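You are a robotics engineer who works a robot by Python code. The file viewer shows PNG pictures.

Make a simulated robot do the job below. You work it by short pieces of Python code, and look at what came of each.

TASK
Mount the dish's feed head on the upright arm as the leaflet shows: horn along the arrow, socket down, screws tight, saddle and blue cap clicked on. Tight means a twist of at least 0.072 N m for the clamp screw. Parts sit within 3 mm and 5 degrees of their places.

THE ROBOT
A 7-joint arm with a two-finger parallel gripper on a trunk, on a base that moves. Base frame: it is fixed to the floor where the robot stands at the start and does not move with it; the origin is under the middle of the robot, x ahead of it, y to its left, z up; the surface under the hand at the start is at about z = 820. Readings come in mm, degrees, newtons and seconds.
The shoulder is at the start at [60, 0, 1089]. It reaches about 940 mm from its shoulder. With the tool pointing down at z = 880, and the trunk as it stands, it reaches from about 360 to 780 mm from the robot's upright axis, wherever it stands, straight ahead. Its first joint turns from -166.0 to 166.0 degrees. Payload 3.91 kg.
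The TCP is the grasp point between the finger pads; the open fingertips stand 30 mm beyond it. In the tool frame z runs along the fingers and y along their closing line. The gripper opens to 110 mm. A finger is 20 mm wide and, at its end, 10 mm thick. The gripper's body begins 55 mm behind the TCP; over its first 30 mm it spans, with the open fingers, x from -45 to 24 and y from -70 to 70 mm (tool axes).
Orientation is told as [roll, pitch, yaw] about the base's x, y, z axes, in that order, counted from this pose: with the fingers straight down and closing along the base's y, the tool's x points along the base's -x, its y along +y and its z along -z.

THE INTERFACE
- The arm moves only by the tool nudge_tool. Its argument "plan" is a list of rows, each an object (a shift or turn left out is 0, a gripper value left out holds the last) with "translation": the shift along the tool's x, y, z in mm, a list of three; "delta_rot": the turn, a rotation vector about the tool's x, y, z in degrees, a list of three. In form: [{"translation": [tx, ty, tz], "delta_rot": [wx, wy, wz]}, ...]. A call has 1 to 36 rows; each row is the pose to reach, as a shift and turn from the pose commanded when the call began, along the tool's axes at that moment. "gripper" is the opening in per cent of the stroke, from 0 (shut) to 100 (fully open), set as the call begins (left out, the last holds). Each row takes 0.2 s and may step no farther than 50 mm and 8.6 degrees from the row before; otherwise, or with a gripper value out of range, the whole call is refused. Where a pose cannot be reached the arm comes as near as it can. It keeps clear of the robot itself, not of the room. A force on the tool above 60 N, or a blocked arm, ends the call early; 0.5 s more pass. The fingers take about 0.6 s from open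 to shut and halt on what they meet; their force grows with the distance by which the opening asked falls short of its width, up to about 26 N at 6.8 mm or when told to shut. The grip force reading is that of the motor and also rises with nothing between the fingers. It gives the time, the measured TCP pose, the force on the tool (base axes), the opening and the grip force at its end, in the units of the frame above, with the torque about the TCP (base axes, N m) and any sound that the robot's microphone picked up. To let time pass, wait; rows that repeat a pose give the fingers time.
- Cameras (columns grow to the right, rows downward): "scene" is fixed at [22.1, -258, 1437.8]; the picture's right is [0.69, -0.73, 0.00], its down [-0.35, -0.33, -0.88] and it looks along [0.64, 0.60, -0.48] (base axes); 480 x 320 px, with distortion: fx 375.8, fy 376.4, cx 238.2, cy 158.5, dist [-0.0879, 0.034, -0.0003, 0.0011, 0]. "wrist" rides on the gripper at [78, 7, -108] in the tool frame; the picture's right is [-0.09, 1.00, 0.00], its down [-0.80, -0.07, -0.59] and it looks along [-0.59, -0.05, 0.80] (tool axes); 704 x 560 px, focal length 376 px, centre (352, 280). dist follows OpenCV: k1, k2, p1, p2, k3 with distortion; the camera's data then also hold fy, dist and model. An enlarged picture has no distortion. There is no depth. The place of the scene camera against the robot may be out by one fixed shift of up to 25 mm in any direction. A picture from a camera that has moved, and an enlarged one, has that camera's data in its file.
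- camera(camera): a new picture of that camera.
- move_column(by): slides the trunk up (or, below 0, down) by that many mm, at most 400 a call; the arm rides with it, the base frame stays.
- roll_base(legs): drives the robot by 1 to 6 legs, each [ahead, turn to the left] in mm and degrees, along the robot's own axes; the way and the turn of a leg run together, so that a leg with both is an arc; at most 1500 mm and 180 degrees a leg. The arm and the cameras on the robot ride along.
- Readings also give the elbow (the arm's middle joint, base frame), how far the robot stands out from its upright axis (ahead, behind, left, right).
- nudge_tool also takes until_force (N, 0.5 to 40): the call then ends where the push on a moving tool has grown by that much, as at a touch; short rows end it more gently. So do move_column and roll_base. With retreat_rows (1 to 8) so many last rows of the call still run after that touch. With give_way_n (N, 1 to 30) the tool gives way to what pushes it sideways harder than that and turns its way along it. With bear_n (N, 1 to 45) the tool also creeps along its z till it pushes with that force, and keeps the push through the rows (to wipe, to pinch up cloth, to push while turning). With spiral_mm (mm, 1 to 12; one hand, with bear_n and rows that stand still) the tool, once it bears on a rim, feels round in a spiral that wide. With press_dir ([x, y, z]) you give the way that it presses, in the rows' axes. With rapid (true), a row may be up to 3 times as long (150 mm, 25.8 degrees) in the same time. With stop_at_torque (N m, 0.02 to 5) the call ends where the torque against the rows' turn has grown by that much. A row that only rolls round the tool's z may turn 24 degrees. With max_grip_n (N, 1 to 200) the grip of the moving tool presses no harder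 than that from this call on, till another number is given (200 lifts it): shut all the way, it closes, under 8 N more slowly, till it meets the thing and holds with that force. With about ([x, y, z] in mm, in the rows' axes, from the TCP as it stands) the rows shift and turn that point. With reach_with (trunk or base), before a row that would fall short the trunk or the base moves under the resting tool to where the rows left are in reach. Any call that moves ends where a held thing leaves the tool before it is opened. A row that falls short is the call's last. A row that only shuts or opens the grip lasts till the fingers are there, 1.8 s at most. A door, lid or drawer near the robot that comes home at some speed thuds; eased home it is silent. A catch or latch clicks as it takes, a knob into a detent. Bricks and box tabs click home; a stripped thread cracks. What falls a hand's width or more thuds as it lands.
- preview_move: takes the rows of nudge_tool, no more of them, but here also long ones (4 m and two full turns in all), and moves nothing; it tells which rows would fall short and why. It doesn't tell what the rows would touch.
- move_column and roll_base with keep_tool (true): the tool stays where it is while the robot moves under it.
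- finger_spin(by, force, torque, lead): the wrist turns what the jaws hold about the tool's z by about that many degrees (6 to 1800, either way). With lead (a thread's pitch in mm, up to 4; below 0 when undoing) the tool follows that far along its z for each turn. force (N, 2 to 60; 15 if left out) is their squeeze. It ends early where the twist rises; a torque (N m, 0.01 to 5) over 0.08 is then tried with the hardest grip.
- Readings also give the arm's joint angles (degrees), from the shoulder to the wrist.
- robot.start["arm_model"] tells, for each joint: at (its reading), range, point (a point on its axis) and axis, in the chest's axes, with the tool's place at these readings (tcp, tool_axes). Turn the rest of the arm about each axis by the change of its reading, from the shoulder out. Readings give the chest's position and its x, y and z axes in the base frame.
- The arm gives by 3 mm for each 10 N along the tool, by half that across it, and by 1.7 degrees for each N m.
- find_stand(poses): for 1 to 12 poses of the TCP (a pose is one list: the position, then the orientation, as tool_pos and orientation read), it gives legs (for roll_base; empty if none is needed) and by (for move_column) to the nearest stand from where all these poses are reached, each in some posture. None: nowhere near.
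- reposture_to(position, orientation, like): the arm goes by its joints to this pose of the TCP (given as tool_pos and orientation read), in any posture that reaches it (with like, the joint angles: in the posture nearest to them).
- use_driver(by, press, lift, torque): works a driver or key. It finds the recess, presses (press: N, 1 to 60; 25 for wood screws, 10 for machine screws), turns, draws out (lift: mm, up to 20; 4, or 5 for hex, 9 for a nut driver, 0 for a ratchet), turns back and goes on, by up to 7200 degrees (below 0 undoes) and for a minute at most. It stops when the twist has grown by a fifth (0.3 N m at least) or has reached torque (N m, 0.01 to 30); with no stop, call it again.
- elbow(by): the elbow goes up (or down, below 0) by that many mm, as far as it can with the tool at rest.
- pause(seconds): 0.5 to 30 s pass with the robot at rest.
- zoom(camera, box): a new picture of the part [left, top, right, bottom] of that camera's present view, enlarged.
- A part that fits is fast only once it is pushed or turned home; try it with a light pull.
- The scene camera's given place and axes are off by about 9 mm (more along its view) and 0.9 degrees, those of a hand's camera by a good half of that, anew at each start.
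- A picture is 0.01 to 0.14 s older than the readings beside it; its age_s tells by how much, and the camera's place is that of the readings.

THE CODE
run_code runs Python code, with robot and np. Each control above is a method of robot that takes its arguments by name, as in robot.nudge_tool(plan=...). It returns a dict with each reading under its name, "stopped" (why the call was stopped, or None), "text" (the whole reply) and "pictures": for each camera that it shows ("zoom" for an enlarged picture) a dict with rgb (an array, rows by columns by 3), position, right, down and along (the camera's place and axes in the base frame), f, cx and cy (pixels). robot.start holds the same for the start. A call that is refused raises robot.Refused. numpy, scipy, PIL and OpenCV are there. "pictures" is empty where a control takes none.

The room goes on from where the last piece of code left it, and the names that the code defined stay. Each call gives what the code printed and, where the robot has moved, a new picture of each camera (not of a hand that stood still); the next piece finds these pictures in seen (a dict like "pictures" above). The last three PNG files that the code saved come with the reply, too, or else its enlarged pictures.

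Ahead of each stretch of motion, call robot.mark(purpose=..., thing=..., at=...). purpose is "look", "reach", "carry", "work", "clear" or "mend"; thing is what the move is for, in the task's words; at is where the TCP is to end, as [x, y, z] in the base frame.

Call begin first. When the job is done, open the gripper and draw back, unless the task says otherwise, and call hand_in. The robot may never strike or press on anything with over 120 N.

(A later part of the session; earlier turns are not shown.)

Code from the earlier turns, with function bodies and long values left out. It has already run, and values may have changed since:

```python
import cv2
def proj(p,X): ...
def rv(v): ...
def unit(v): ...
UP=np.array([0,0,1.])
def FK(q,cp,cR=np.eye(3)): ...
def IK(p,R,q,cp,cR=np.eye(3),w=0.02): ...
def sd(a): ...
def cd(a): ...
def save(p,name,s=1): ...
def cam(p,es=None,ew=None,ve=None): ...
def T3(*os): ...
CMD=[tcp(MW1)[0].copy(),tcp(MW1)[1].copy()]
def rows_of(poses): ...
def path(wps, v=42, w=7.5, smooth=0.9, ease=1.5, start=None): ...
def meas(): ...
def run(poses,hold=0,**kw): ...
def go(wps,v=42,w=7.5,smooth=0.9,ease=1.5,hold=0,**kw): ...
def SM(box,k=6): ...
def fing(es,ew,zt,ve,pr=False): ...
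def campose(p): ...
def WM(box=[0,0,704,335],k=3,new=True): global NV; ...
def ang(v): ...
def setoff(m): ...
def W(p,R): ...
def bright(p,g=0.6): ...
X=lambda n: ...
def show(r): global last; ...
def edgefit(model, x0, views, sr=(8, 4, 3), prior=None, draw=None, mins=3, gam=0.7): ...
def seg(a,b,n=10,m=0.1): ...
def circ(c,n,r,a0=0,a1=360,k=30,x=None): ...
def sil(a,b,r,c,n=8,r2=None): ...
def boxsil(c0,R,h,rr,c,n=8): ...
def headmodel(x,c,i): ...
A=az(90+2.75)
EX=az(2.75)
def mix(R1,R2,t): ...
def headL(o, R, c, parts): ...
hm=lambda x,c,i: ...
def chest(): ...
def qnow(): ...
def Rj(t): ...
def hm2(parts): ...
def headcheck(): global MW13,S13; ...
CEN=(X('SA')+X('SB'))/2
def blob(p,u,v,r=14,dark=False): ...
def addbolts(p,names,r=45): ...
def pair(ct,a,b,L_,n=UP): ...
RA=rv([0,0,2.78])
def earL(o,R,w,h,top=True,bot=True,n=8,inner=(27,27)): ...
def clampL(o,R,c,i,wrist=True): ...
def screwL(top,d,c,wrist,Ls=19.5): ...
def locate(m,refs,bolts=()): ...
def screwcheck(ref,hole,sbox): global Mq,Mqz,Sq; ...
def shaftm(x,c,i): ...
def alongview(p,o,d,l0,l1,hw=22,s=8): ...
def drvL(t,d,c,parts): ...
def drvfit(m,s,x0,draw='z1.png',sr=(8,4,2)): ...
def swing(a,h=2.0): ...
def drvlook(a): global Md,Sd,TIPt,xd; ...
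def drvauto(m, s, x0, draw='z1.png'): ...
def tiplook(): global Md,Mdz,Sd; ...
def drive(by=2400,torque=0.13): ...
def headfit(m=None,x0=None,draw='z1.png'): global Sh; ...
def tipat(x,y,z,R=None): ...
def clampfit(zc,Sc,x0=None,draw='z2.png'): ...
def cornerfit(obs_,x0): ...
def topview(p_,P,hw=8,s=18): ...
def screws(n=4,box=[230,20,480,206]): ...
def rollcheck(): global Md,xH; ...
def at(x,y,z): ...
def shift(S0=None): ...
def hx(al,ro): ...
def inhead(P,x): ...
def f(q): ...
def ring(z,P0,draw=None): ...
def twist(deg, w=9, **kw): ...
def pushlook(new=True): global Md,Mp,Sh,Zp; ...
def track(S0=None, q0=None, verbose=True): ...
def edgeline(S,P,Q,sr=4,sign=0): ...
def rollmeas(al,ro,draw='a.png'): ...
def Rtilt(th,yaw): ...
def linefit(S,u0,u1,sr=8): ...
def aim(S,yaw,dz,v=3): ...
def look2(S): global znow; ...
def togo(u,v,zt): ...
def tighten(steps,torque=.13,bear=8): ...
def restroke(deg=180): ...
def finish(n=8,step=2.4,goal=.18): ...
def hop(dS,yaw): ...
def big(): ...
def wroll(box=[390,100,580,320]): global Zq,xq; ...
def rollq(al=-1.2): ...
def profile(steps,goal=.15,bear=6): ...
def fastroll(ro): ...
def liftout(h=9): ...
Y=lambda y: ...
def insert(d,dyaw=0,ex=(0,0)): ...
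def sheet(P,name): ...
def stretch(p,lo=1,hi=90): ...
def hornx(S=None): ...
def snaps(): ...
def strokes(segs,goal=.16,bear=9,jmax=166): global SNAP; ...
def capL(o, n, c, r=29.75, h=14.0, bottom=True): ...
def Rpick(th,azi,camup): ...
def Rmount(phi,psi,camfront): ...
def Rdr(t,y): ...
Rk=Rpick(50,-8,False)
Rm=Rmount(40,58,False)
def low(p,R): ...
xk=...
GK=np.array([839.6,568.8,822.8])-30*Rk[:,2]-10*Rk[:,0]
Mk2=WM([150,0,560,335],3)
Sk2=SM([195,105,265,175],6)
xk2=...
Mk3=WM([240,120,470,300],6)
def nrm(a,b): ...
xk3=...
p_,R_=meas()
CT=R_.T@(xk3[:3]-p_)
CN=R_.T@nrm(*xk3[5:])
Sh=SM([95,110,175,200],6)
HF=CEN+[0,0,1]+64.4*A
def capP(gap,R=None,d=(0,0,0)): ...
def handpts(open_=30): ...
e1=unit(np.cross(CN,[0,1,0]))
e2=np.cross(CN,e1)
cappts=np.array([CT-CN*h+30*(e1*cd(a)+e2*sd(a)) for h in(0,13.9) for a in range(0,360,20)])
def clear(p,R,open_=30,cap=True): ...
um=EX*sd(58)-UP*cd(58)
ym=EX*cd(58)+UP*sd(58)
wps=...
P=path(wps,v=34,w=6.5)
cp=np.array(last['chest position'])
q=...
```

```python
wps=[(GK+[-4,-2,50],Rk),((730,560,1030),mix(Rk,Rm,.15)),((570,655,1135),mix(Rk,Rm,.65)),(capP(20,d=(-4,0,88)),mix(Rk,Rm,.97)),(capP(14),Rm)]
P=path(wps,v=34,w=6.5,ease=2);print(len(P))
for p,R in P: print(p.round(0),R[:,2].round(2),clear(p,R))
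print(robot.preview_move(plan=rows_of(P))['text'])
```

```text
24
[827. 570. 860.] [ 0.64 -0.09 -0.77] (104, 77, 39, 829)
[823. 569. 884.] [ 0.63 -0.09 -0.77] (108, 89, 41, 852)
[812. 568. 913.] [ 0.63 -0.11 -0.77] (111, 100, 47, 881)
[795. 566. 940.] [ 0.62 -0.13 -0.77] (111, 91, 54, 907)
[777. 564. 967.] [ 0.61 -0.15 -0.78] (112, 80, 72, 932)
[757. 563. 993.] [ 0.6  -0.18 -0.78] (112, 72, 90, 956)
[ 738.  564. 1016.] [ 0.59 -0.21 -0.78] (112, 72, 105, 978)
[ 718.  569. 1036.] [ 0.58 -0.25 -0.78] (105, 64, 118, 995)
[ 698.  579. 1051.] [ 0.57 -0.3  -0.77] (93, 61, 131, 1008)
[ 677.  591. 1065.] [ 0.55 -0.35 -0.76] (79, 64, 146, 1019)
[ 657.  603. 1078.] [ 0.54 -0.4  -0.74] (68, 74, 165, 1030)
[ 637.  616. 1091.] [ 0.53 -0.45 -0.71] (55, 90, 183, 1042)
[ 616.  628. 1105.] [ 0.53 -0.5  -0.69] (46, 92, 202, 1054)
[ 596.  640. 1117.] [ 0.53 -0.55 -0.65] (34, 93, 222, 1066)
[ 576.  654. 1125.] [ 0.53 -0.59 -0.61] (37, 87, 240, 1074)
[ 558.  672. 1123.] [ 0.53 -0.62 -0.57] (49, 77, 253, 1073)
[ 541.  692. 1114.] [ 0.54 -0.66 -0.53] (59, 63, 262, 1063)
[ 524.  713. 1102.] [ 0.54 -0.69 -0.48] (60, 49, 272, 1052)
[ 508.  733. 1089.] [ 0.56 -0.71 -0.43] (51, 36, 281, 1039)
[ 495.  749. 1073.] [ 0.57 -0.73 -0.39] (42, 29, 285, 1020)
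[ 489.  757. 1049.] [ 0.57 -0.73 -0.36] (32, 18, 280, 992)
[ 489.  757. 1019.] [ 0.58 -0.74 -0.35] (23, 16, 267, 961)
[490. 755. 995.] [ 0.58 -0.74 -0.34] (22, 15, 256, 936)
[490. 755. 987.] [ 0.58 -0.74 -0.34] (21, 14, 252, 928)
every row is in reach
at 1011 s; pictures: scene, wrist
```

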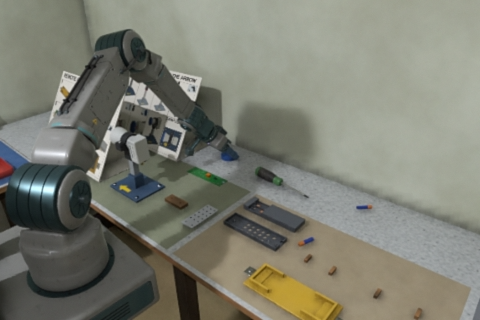

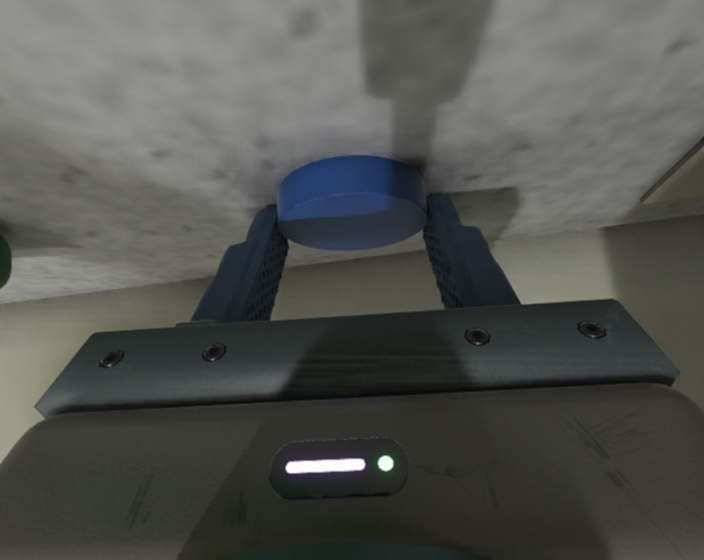

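```python
robot.mark(purpose='carry',thing='blue cap',at=capP(0).round(1).tolist())
r=go(wps[:3]+[(capP(19,d=(-3,0,80)),Rm)],v=34,w=6.5,ease=2)
Mc=WM([150,0,560,335],3);Sc=SM([60,60,180,190],6);save(Mc,'a.png');save(Sc,'b.png',1.5)
```

```text
stopped: None; t: 1015.7; tool_pos: [489.3, 759.4, 1067.3]; orientation: [-68.1, 24.1, 46.9]; force: [-0.1, 0.6, 0.4]; ft_torque: [0.02, 0.03, -0.01]; width: 58.2; grip_force: 25.9; joint angles: [-64.0, 47.0, 10.7, 81.6, -58.8, 105.4, 24.9]
  cmd [ 486.95  759.93 1066.68] [-68.12  23.95  47.45] meas-cmd [ 2.35 -0.53  0.62] [-0.1   0.11 -0.55]
at 1016 s; pictures: scene, wrist, a.png, b.png
```

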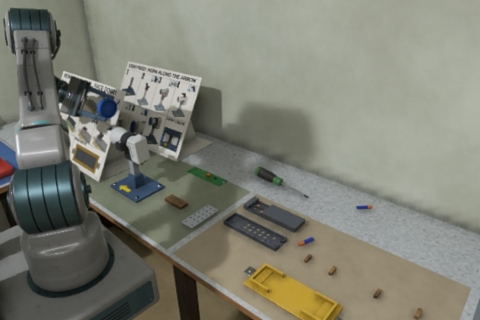

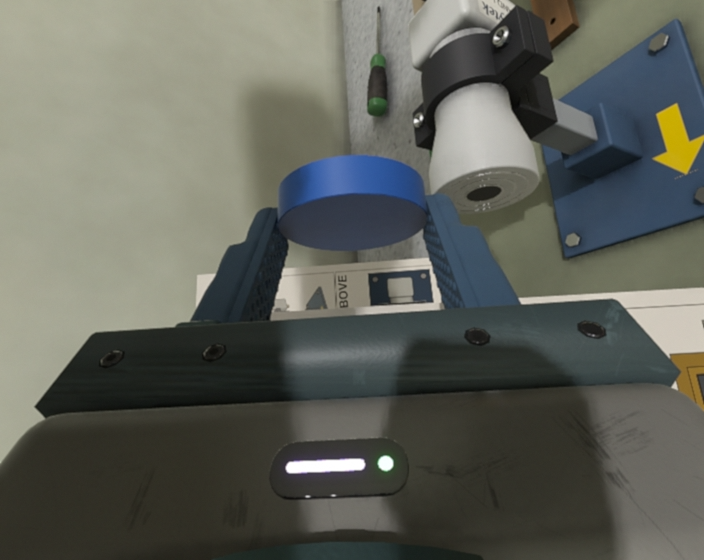

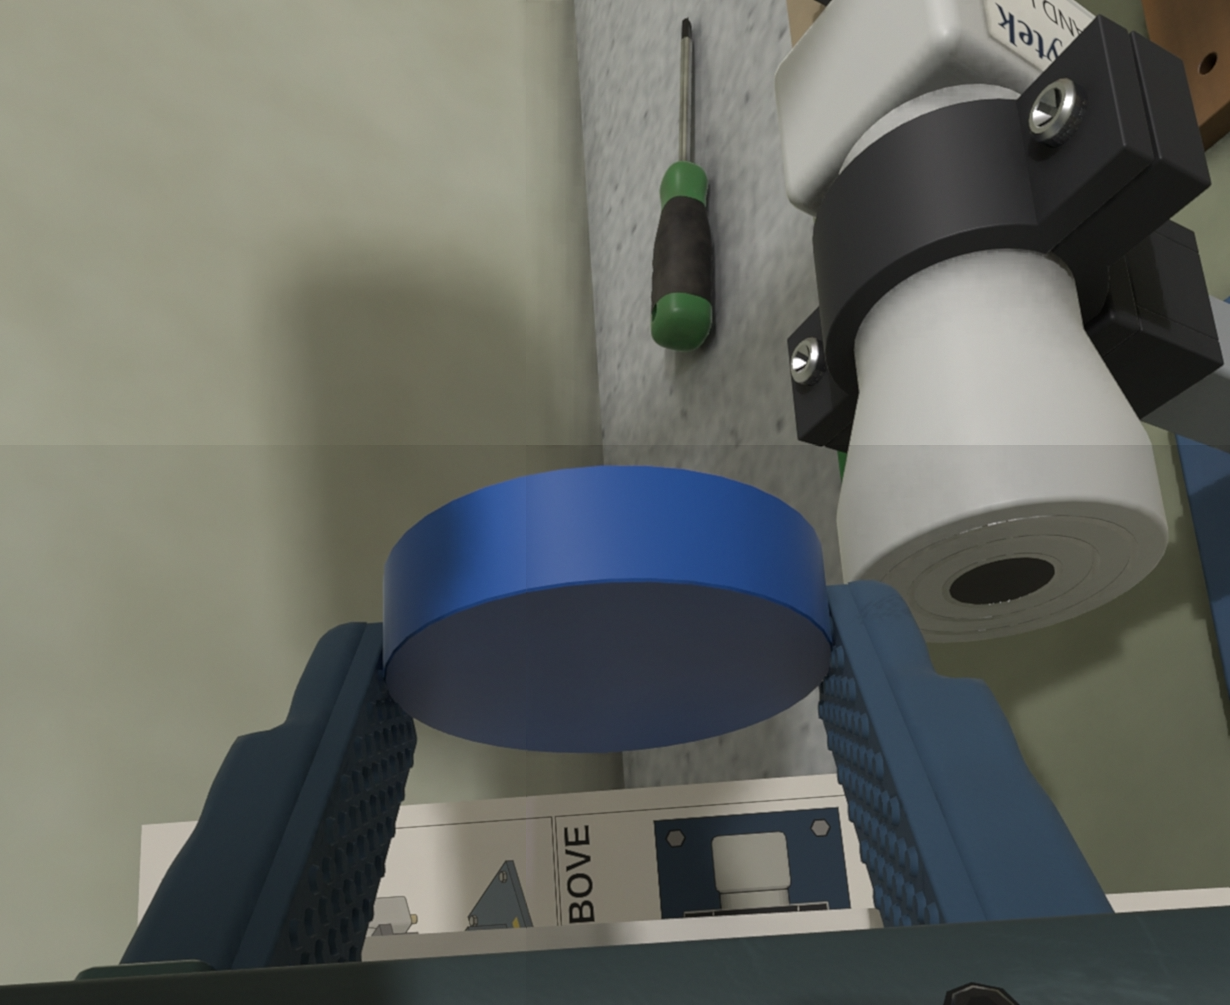

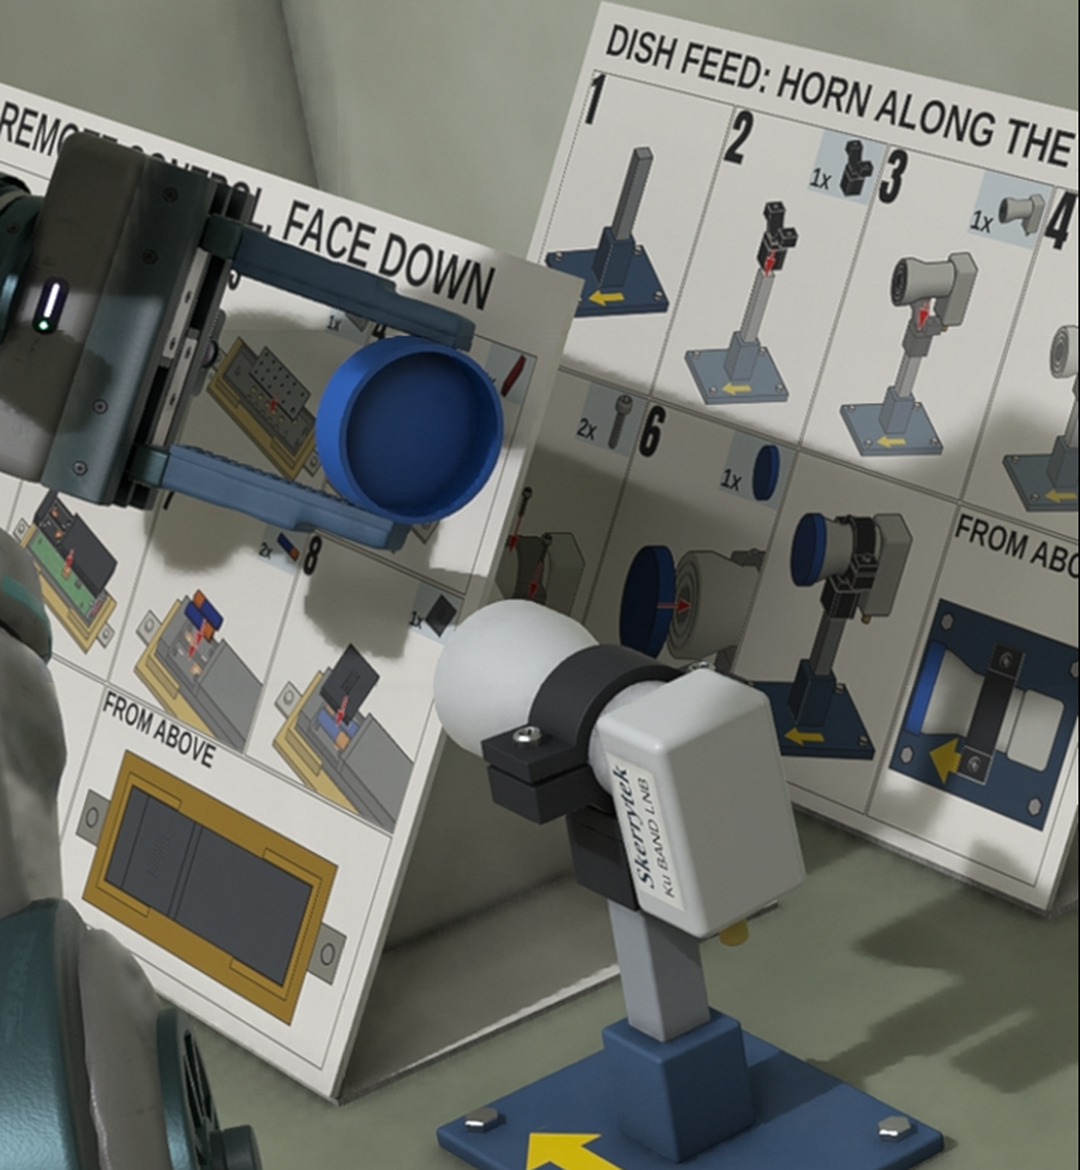

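```python
Mf=WM([0,0,704,420],2)
im=Mf['rgb'].copy();c=cam(Mf)
for Lq in [np.linspace([438,762,820],[587,762,1084],30),circ(HF,A,27,k=48),circ(HF,A,9,k=24)]:
    for u in proj(c,np.array(Lq)): cv2.circle(im,tuple((u*16).astype(int)),24,(255,0,0),-1,cv2.LINE_AA,4)
save(im,'a.png')
def capS(o,n,c,r=29.85,ri=27.6,h=13.9):
    v=c['position']-o;x=unit(v-n*(v@n))
    return [circ(o,n,r,-80,80,24,x),circ(o-n*h,n,r,k=48)]
p_,R_=meas();o0=p_+R_@CT;n0=R_@CN
nr=lambda a,b:rv(EX*a+UP*b)@A
xw=edgefit(lambda x,c,i:capL(np.array(x[:3]),nr(x[3],x[4]),c,29.85,13.87),[*o0,0,0],[Mc],sr=(8,4,3),prior=[3,3,3,3,3],draw='b.png')
print('in tool',R_.T@(xw[:3]-p_),CT)
xs=edgefit(lambda x,c,i:capS(np.array(x[:3]),nr(x[3],x[4]),c),xw,[Sc],sr=(10,5,3,2),prior=[3,3,3,.3,.3],draw='c.png')
```

```text
fit [ 499.77  742.67 1060.58    0.39   -0.3 ] median px 0.21 n [80]
in tool [ 1.87  0.5  20.76] [ 2.03  1.54 21.07]
fit [ 501.72  747.01 1059.34    0.42   -0.2 ] median px 0.22 n [70]
at 1016 s; pictures: a.png, b.png, c.png
```

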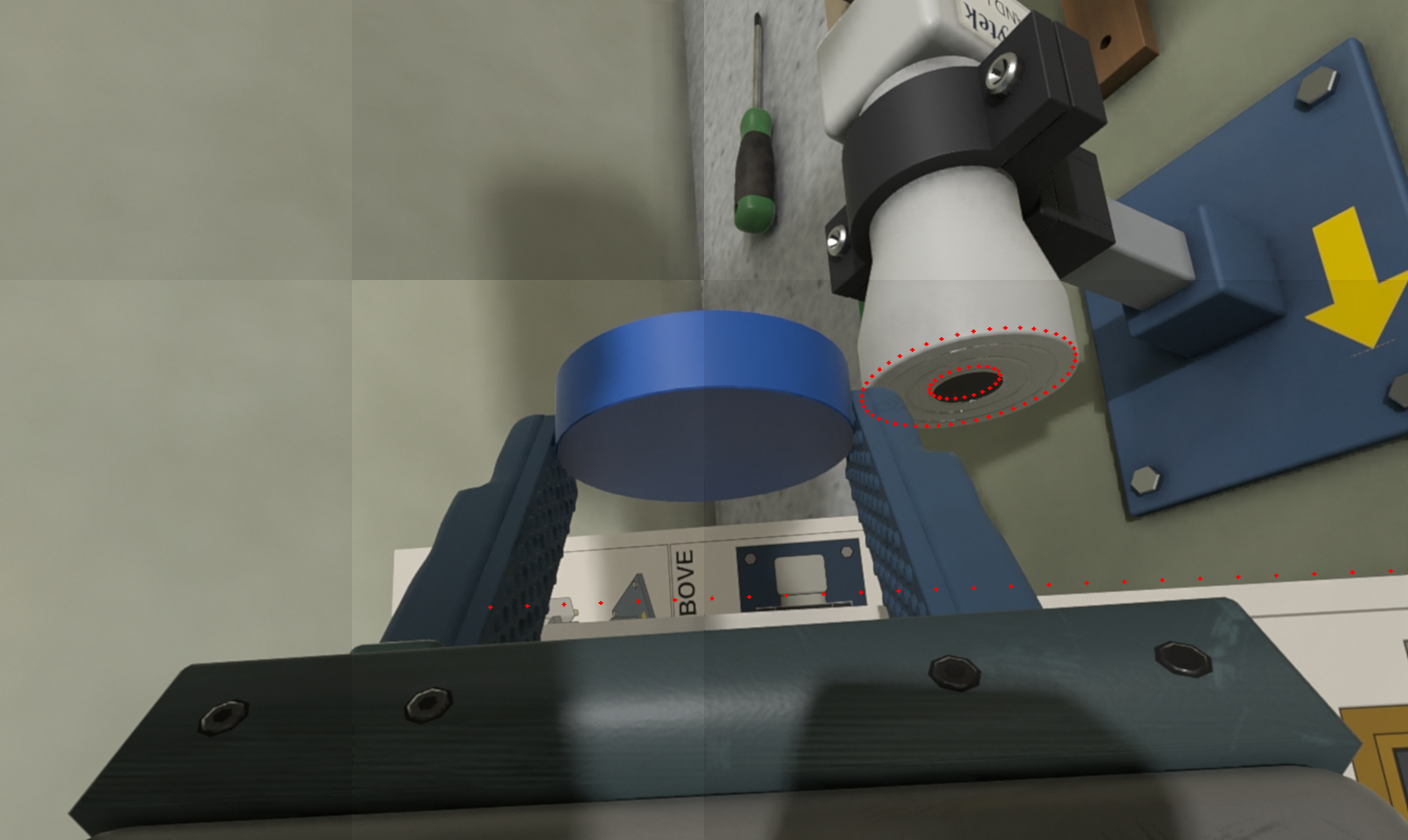

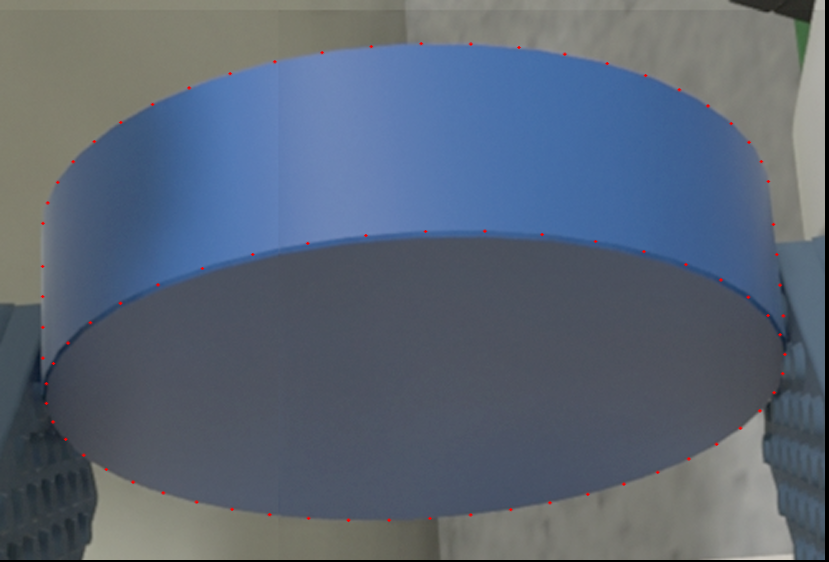

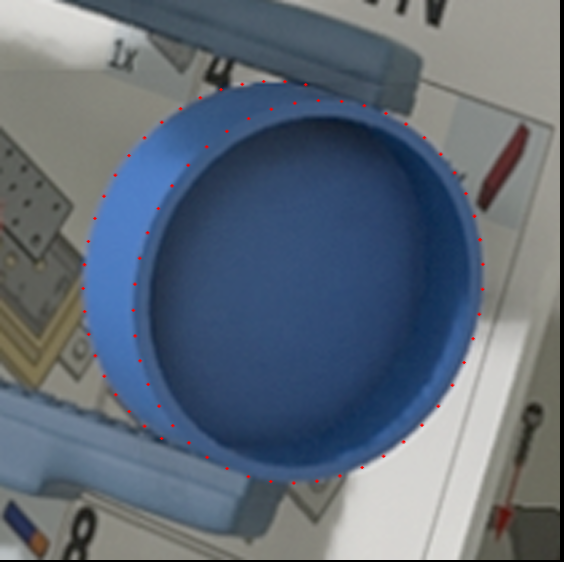

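```python
CT=R_.T@(xw[:3]-p_)
r=go([(capP(16,d=(-1,0,25)),Rm),(capP(9,d=(0,0,0.5)),Rm)],v=16,ease=2)
Mc=WM([240,40,470,270],6);Sc=SM([95,110,165,175],6);save(Mc,'a.png',.8);save(Sc,'b.png',2.5)
```

```text
stopped: None; t: 1017.7; tool_pos: [491.4, 749.2, 985.3]; orientation: [-68.1, 24.0, 47.4]; force: [1.3, 0.6, 0.2]; ft_torque: [-0.01, 0.0, 0.02]; width: 58.2; grip_force: 25.7; joint angles: [-63.9, 53.4, 9.9, 84.5, -58.6, 99.5, 32.2]
  cmd [489.96 749.57 986.25] [-68.12  23.95  47.45] meas-cmd [ 1.44 -0.37 -0.95] [-0.03  0.04 -0.05]
at 1018 s; pictures: scene, wrist, a.png, b.png
```

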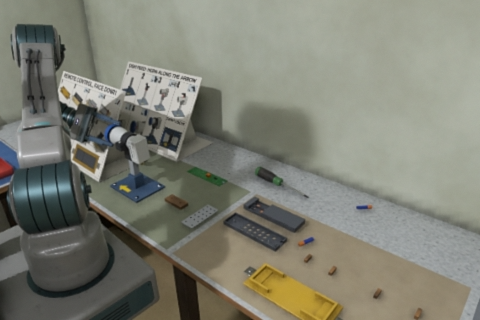

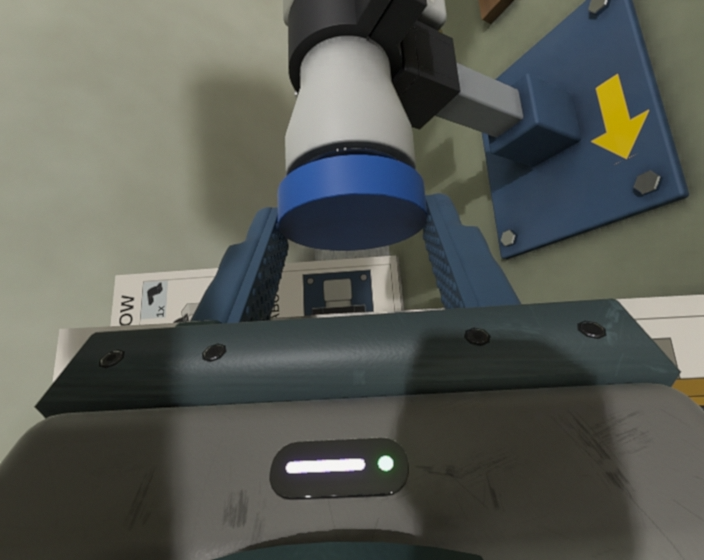

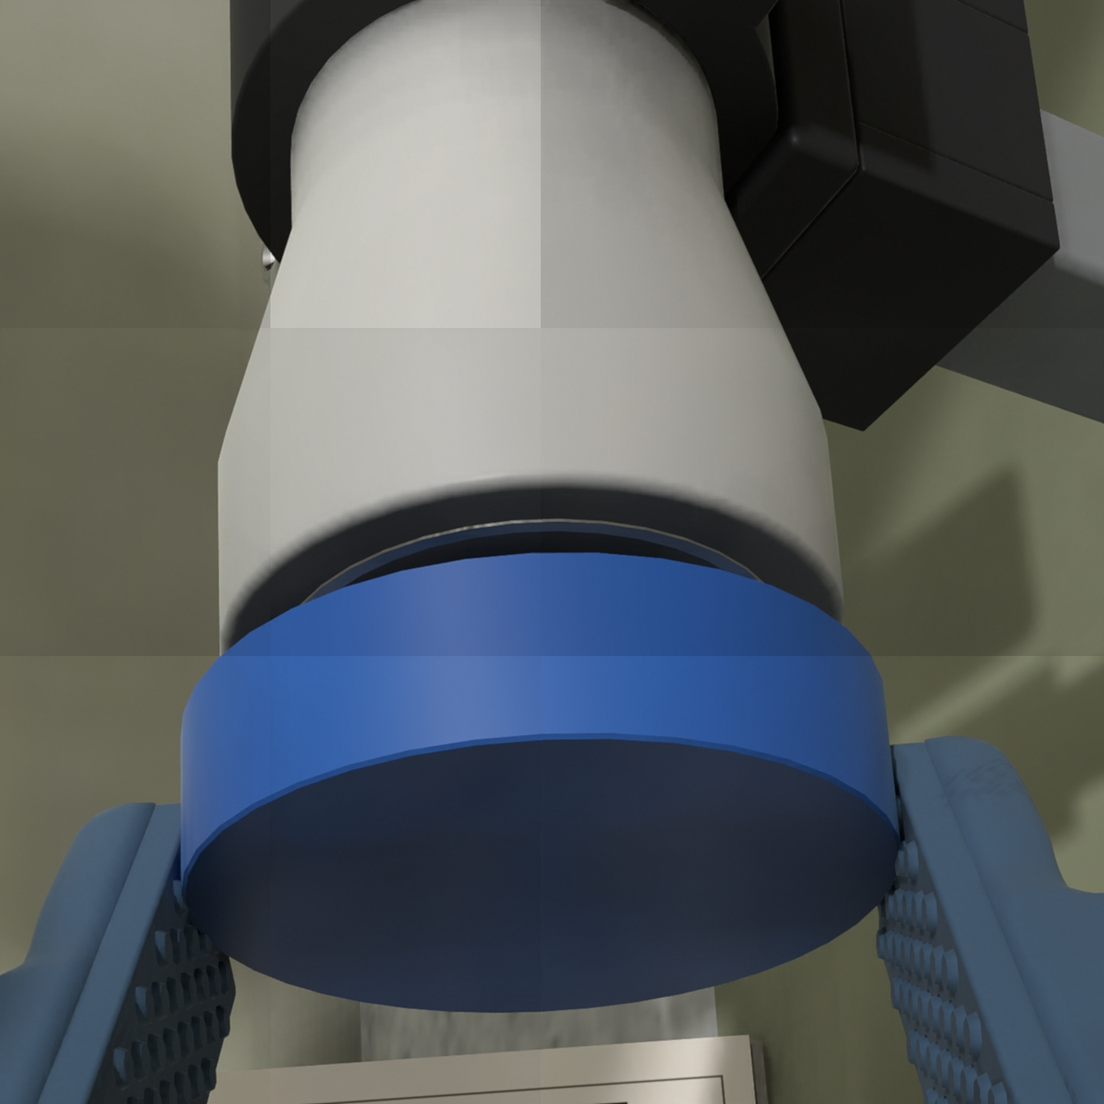

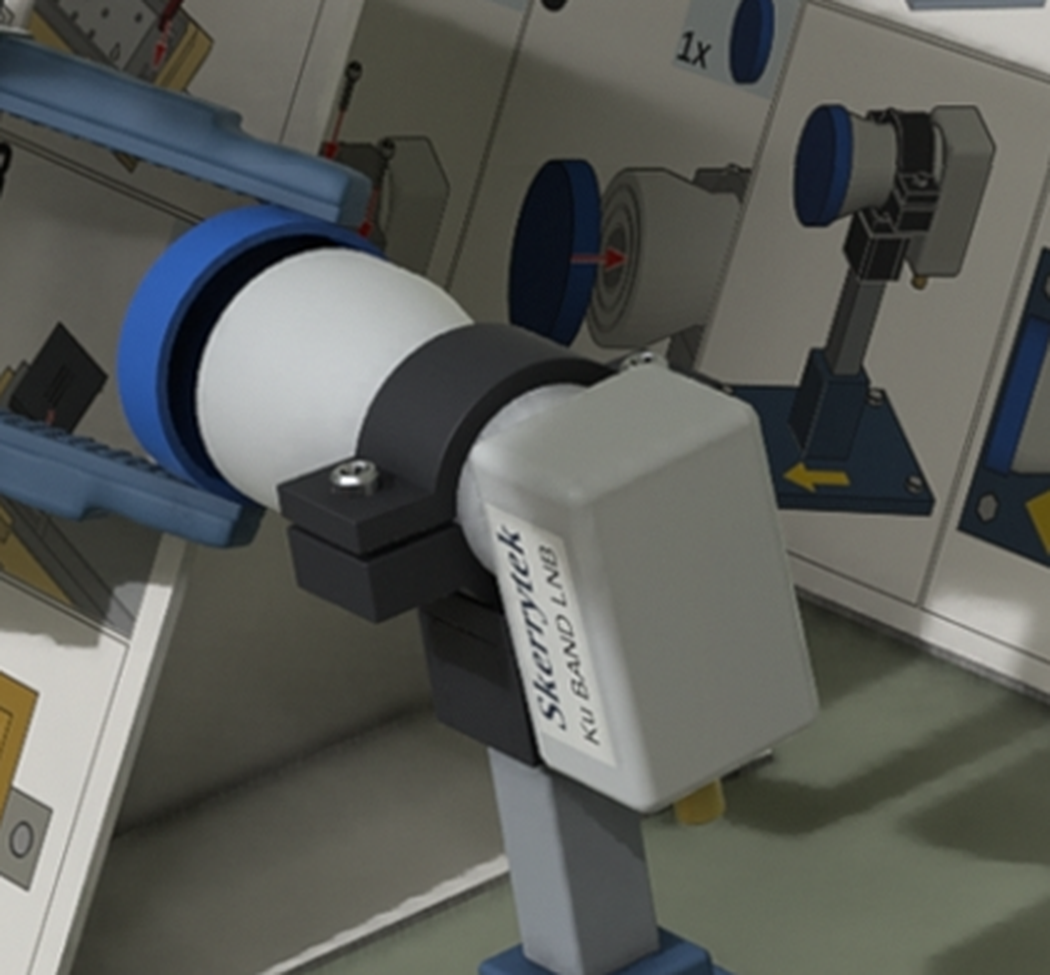

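```python
Mc1=WM([262,88,442,262],3)
def arcA(o,r,a0,a1,k,n=None):
    n=A if n is None else n;e=unit(EX-n*(EX@n));u=np.cross(e,n);t=np.radians(np.linspace(a0,a1,k));return o+r*(np.cos(t)[:,None]*e+np.sin(t)[:,None]*u)
def joint(x,c,i,front=True):
    h=HF+x[5:8];o=h+RA@x[:3]+A*13.87;n=nr(x[3],x[4]);rh=x[11];ri=x[12]
    if i==0:
        d=x[8:11];L=capL(o+d,n,c,29.85,13.87)+sil(h+d-A*3,h+d-A*12,rh,c,12)
        if front: L+=[circ(h+d-A*.45,A,rh-.45,-55,55,16,unit(c['position']-h))]
        return L
    return [arcA(h-A*.9,rh-.1,75,215,36),arcA(o-n*.2,29.8,85,200,36,n),arcA(o-n*13.87,ri,85,205,30,n)]
p_,R_=meas();d0=RA.T@(p_+R_@CT-HF-A*13.87);print(d0)
x0=np.r_[d0+[1,0,0],0,0,0,0,0,-1,0,0,27,27.4]
xj=edgefit(joint,x0,[Mc1,Sc],sr=(7,4,3,2),prior=[5,5,5,2,2,.3,.3,.3,3,3,3,.15,.3],draw='a.png')
print('cap opening rel horn (across, gap, up)',xj[:3],'tilt',xj[3:5])
```

```text
[-0.6   8.67 -0.45]
fit [-0.55  7.53  1.01 -0.11 -0.5  -0.4   0.24  0.19 -0.72  2.2   1.39 27.3  27.17] median px 0.18 n [95, 102]
cap opening rel horn (across, gap, up) [-0.55  7.53  1.01] tilt [-0.11 -0.5 ]
at 1018 s; pictures: a.png
```

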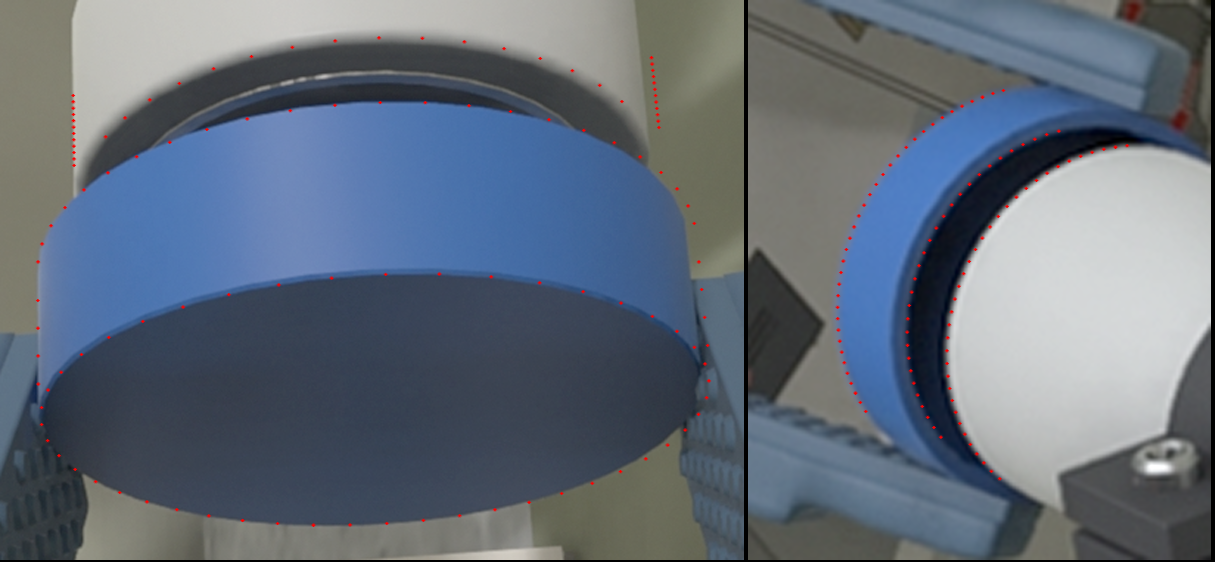

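```python
def capfit(front=True,draw='a.png',new=True):
    global Mc1,Sc
    if new: Mc1=WM([262,88,442,262],3);Sc=SM([95,110,165,175],6)
    p_,R_=meas();o0=p_+R_@CT
    xw=edgefit(lambda x,c,i:capL(np.array(x[:3]),nr(x[3],x[4]),c,29.85,13.87),[*o0,0,0],[Mc1],sr=(12,8,4,3),prior=[3,3,3,3,3])
    def hm(x,c,i):
        h=HF+x[:3];return sil(h-A*3,h-A*12,27,c,12)+([circ(h-A*.45,A,27-.45,-55,55,16,unit(c['position']-h))] if front else [])
    xh=edgefit(hm,[-1,0,0],[Mc1],sr=(14,8,4,3),prior=[3,3,3])
    d0=RA.T@(xw[:3]-HF-xh-A*13.87);print('wrist only',d0,'along y',(RA@d0)@ym,'along u',(RA@d0)@um)
    x0=np.r_[d0,xw[3:5],0,0,0,xh,27,27.4]
    xj=edgefit(lambda x,c,i:joint(x,c,i,front),x0,[Mc1,Sc],sr=(5,4,3,2),prior=[5,5,5,2,2,.3,.3,.3,3,3,3,.15,.3],draw=draw)
    print('cap opening rel horn (across, gap, up)',xj[:3],'tilt',xj[3:5]);return xj
xj=capfit(new=False)
```

```text
fit [502.43 733.25 981.19  -0.09   0.05] median px 0.52 n [80]
fit [0.06 1.93 1.54] median px 0.04 n [40]
wrist only [-0.31  7.4   0.62] along y 0.3656090432501075 along u -0.593805511957541
fit [-0.5   7.52  0.69 -0.16 -0.06 -0.69  0.15  0.49  0.76  1.77  1.05 27.01 27.21] median px 0.2 n [116, 102]
cap opening rel horn (across, gap, up) [-0.5   7.52  0.69] tilt [-0.16 -0.06]
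at 1018 s; pictures: a.png
```

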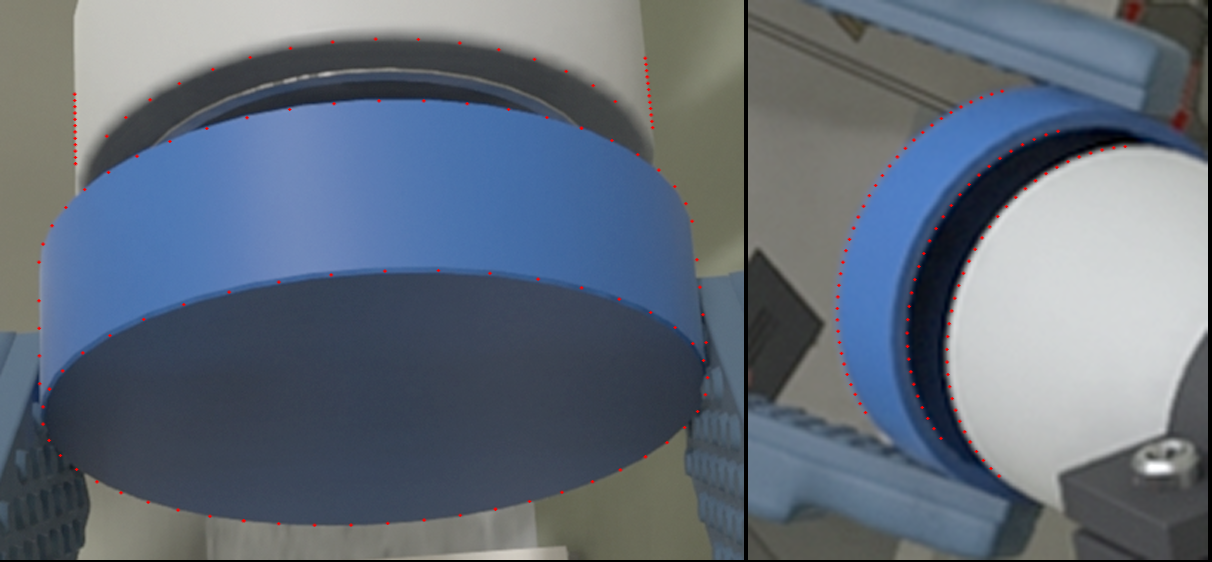

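```python
c0=CMD[0].copy()
r=go([(c0+RA@[.4,-5,-.6],Rm),(c0+RA@[.4,-12,-.6],Rm)],v=2.5,until_force=4)
print(RA.T@np.array(r['force']))
xj=capfit(front=False);save(Sc,'b.png',2.5);save(Mc1,'c.png',2)
```

```text
stopped: None; t: 1019.4; tool_pos: [491.8, 734.9, 984.8]; orientation: [-68.2, 24.0, 47.3]; force: [0.9, -0.7, 0.4]; ft_torque: [-0.05, -0.03, 0.0]; width: 58.2; grip_force: 25.5; joint angles: [-63.3, 52.1, 9.7, 87.7, -58.7, 98.1, 33.5]
  cmd [490.94 737.61 985.65] [-68.12  23.95  47.45] meas-cmd [ 0.86 -2.71 -0.85] [-0.09 -0.02 -0.11]
[ 0.86 -0.74  0.4 ]
Traceback (most recent call last):
  File "code199", line 4, in <module>
    xj=capfit(front=False);save(Sc,'b.png',2.5);save(Mc1,'c.png',2)
  File "code198", line 5, in capfit
    xw=edgefit(lambda x,c,i:capL(np.array(x[:3]),nr(x[3],x[4]),c,29.85,13.87),[*o0,0,0],[Mc1],sr=(12,8,4,3),prior=[3,3,3,3,3])
  File "code25", line 23, in edgefit
    s_=least_squares(f,x,loss='cauchy',f_scale=1.0,max_nfev=30);x=s_.x
  File "code25", line 20, in f
    o=[(((pts(x,i)[0]-T)*Nn).sum(1))[ok] for i,(T,Nn,ok) in enumerate(M)]
          ~~~~~~~~~~~^~
ValueError: operands could not be broadcast together with shapes (56,2) (80,2)
at 1020 s; pictures: scene, wrist, 2073_zoom.png, 2074_zoom.png, 2075_zoom.png
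```

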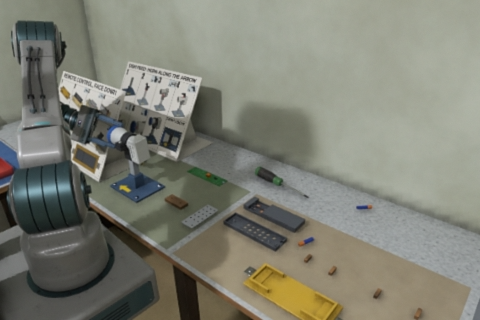

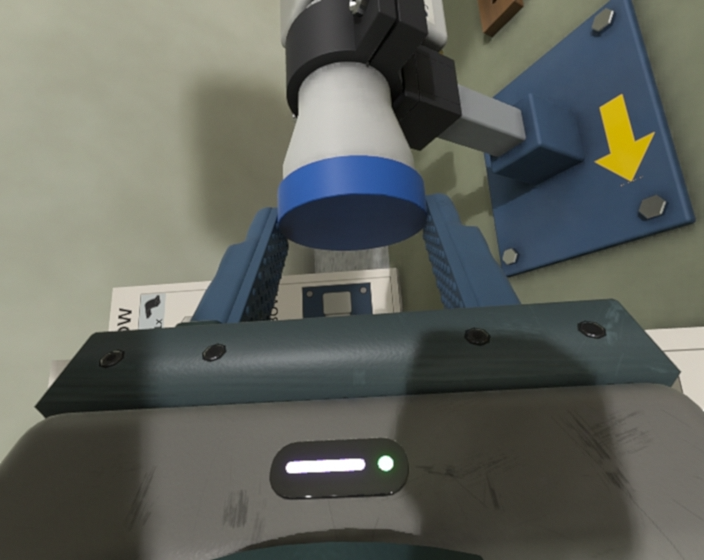

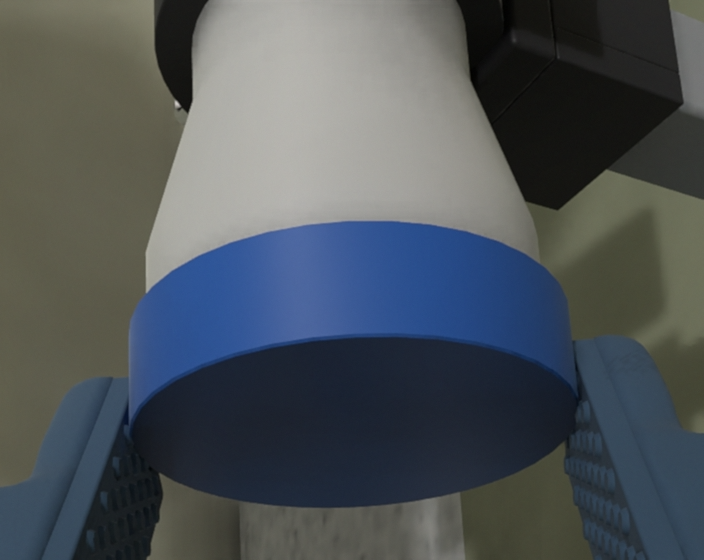

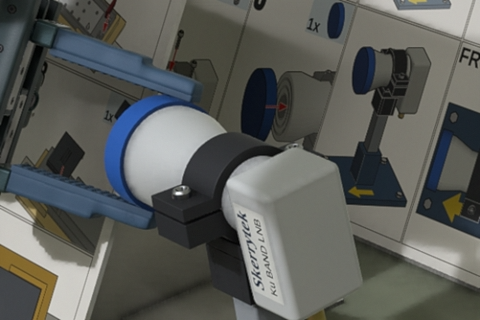

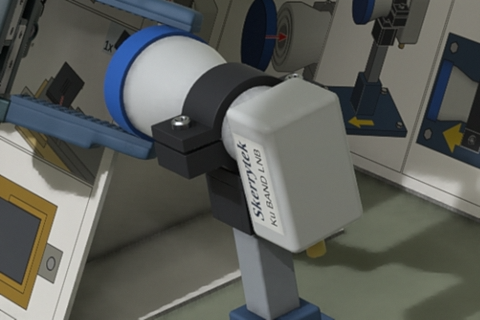

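```python
robot.mark(purpose='work',thing='blue cap',at=(meas()[0]-5*A).round(1).tolist())
c0=CMD[0].copy()
r=run([(c0-A*s,Rm) for s in np.arange(1.5,13.6,.8)],until_force=10)
print(RA.T@np.array(r['force']));print(r['text'])
Mc2=WM([240,40,470,270],3);Sc2=SM([95,110,165,175],6);save(Sc2,'b.png',2.5);save(Mc2,'c.png',1.5)
```

```text
stopped: stopped in row 16: the force on the tool changed by as much as was asked; the commanded pose now lies on the row's line, as far along as the tool got; t: 1023.9; tool_pos: [493.0, 730.1, 985.1]; orientation: [-67.9, 24.0, 47.8]; force: [-0.3, 2.2, -3.6]; ft_torque: [-0.05, 0.01, 0.16]; width: 57.9; grip_force: 26.3; joint angles: [-63.0, 51.1, 9.6, 89.6, -58.7, 97.1, 34.0]; heard: snap
  cmd [493.  730.1 985.1] [-67.9  24.   47.8] meas-cmd [0. 0. 0.] [0. 0. 0.]
[-0.19  2.21 -3.6 ]
t: 1023.9
tool_pos: [493.0, 730.1, 985.1]
orientation: [-67.9, 24.0, 47.8]
force: [-0.3, 2.2, -3.6]
ft_torque: [-0.05, 0.01, 0.16]
width: 57.9
grip_force: 26.3
joint angles: [-63.0, 51.1, 9.6, 89.6, -58.7, 97.1, 34.0]
elbow: [309.1, 630.5, 1299.1]
joints allow a turn about the tool's z of: [220.0, -210.0]
trunk travel left (down, up): [-534.0, 76.0]
robot x, y, heading: [106.4, 344.3, -0.3]
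stands out: [424.0, 252.0, 601.0, 258.0]
chest position: [110.4, 347.5, 1087.9]
chest axes: [[1.0, -0.0064, -0.0002], [0.0064, 1.0, -0.0007], [0.0002, 0.0007, 1.0]]
heard: snap
stopped in row 16: the force on the tool changed by as much as was asked; the commanded pose now lies on the row's line, as far along as the tool got
at 1024 s; pictures: scene, wrist, b.png, c.png
```

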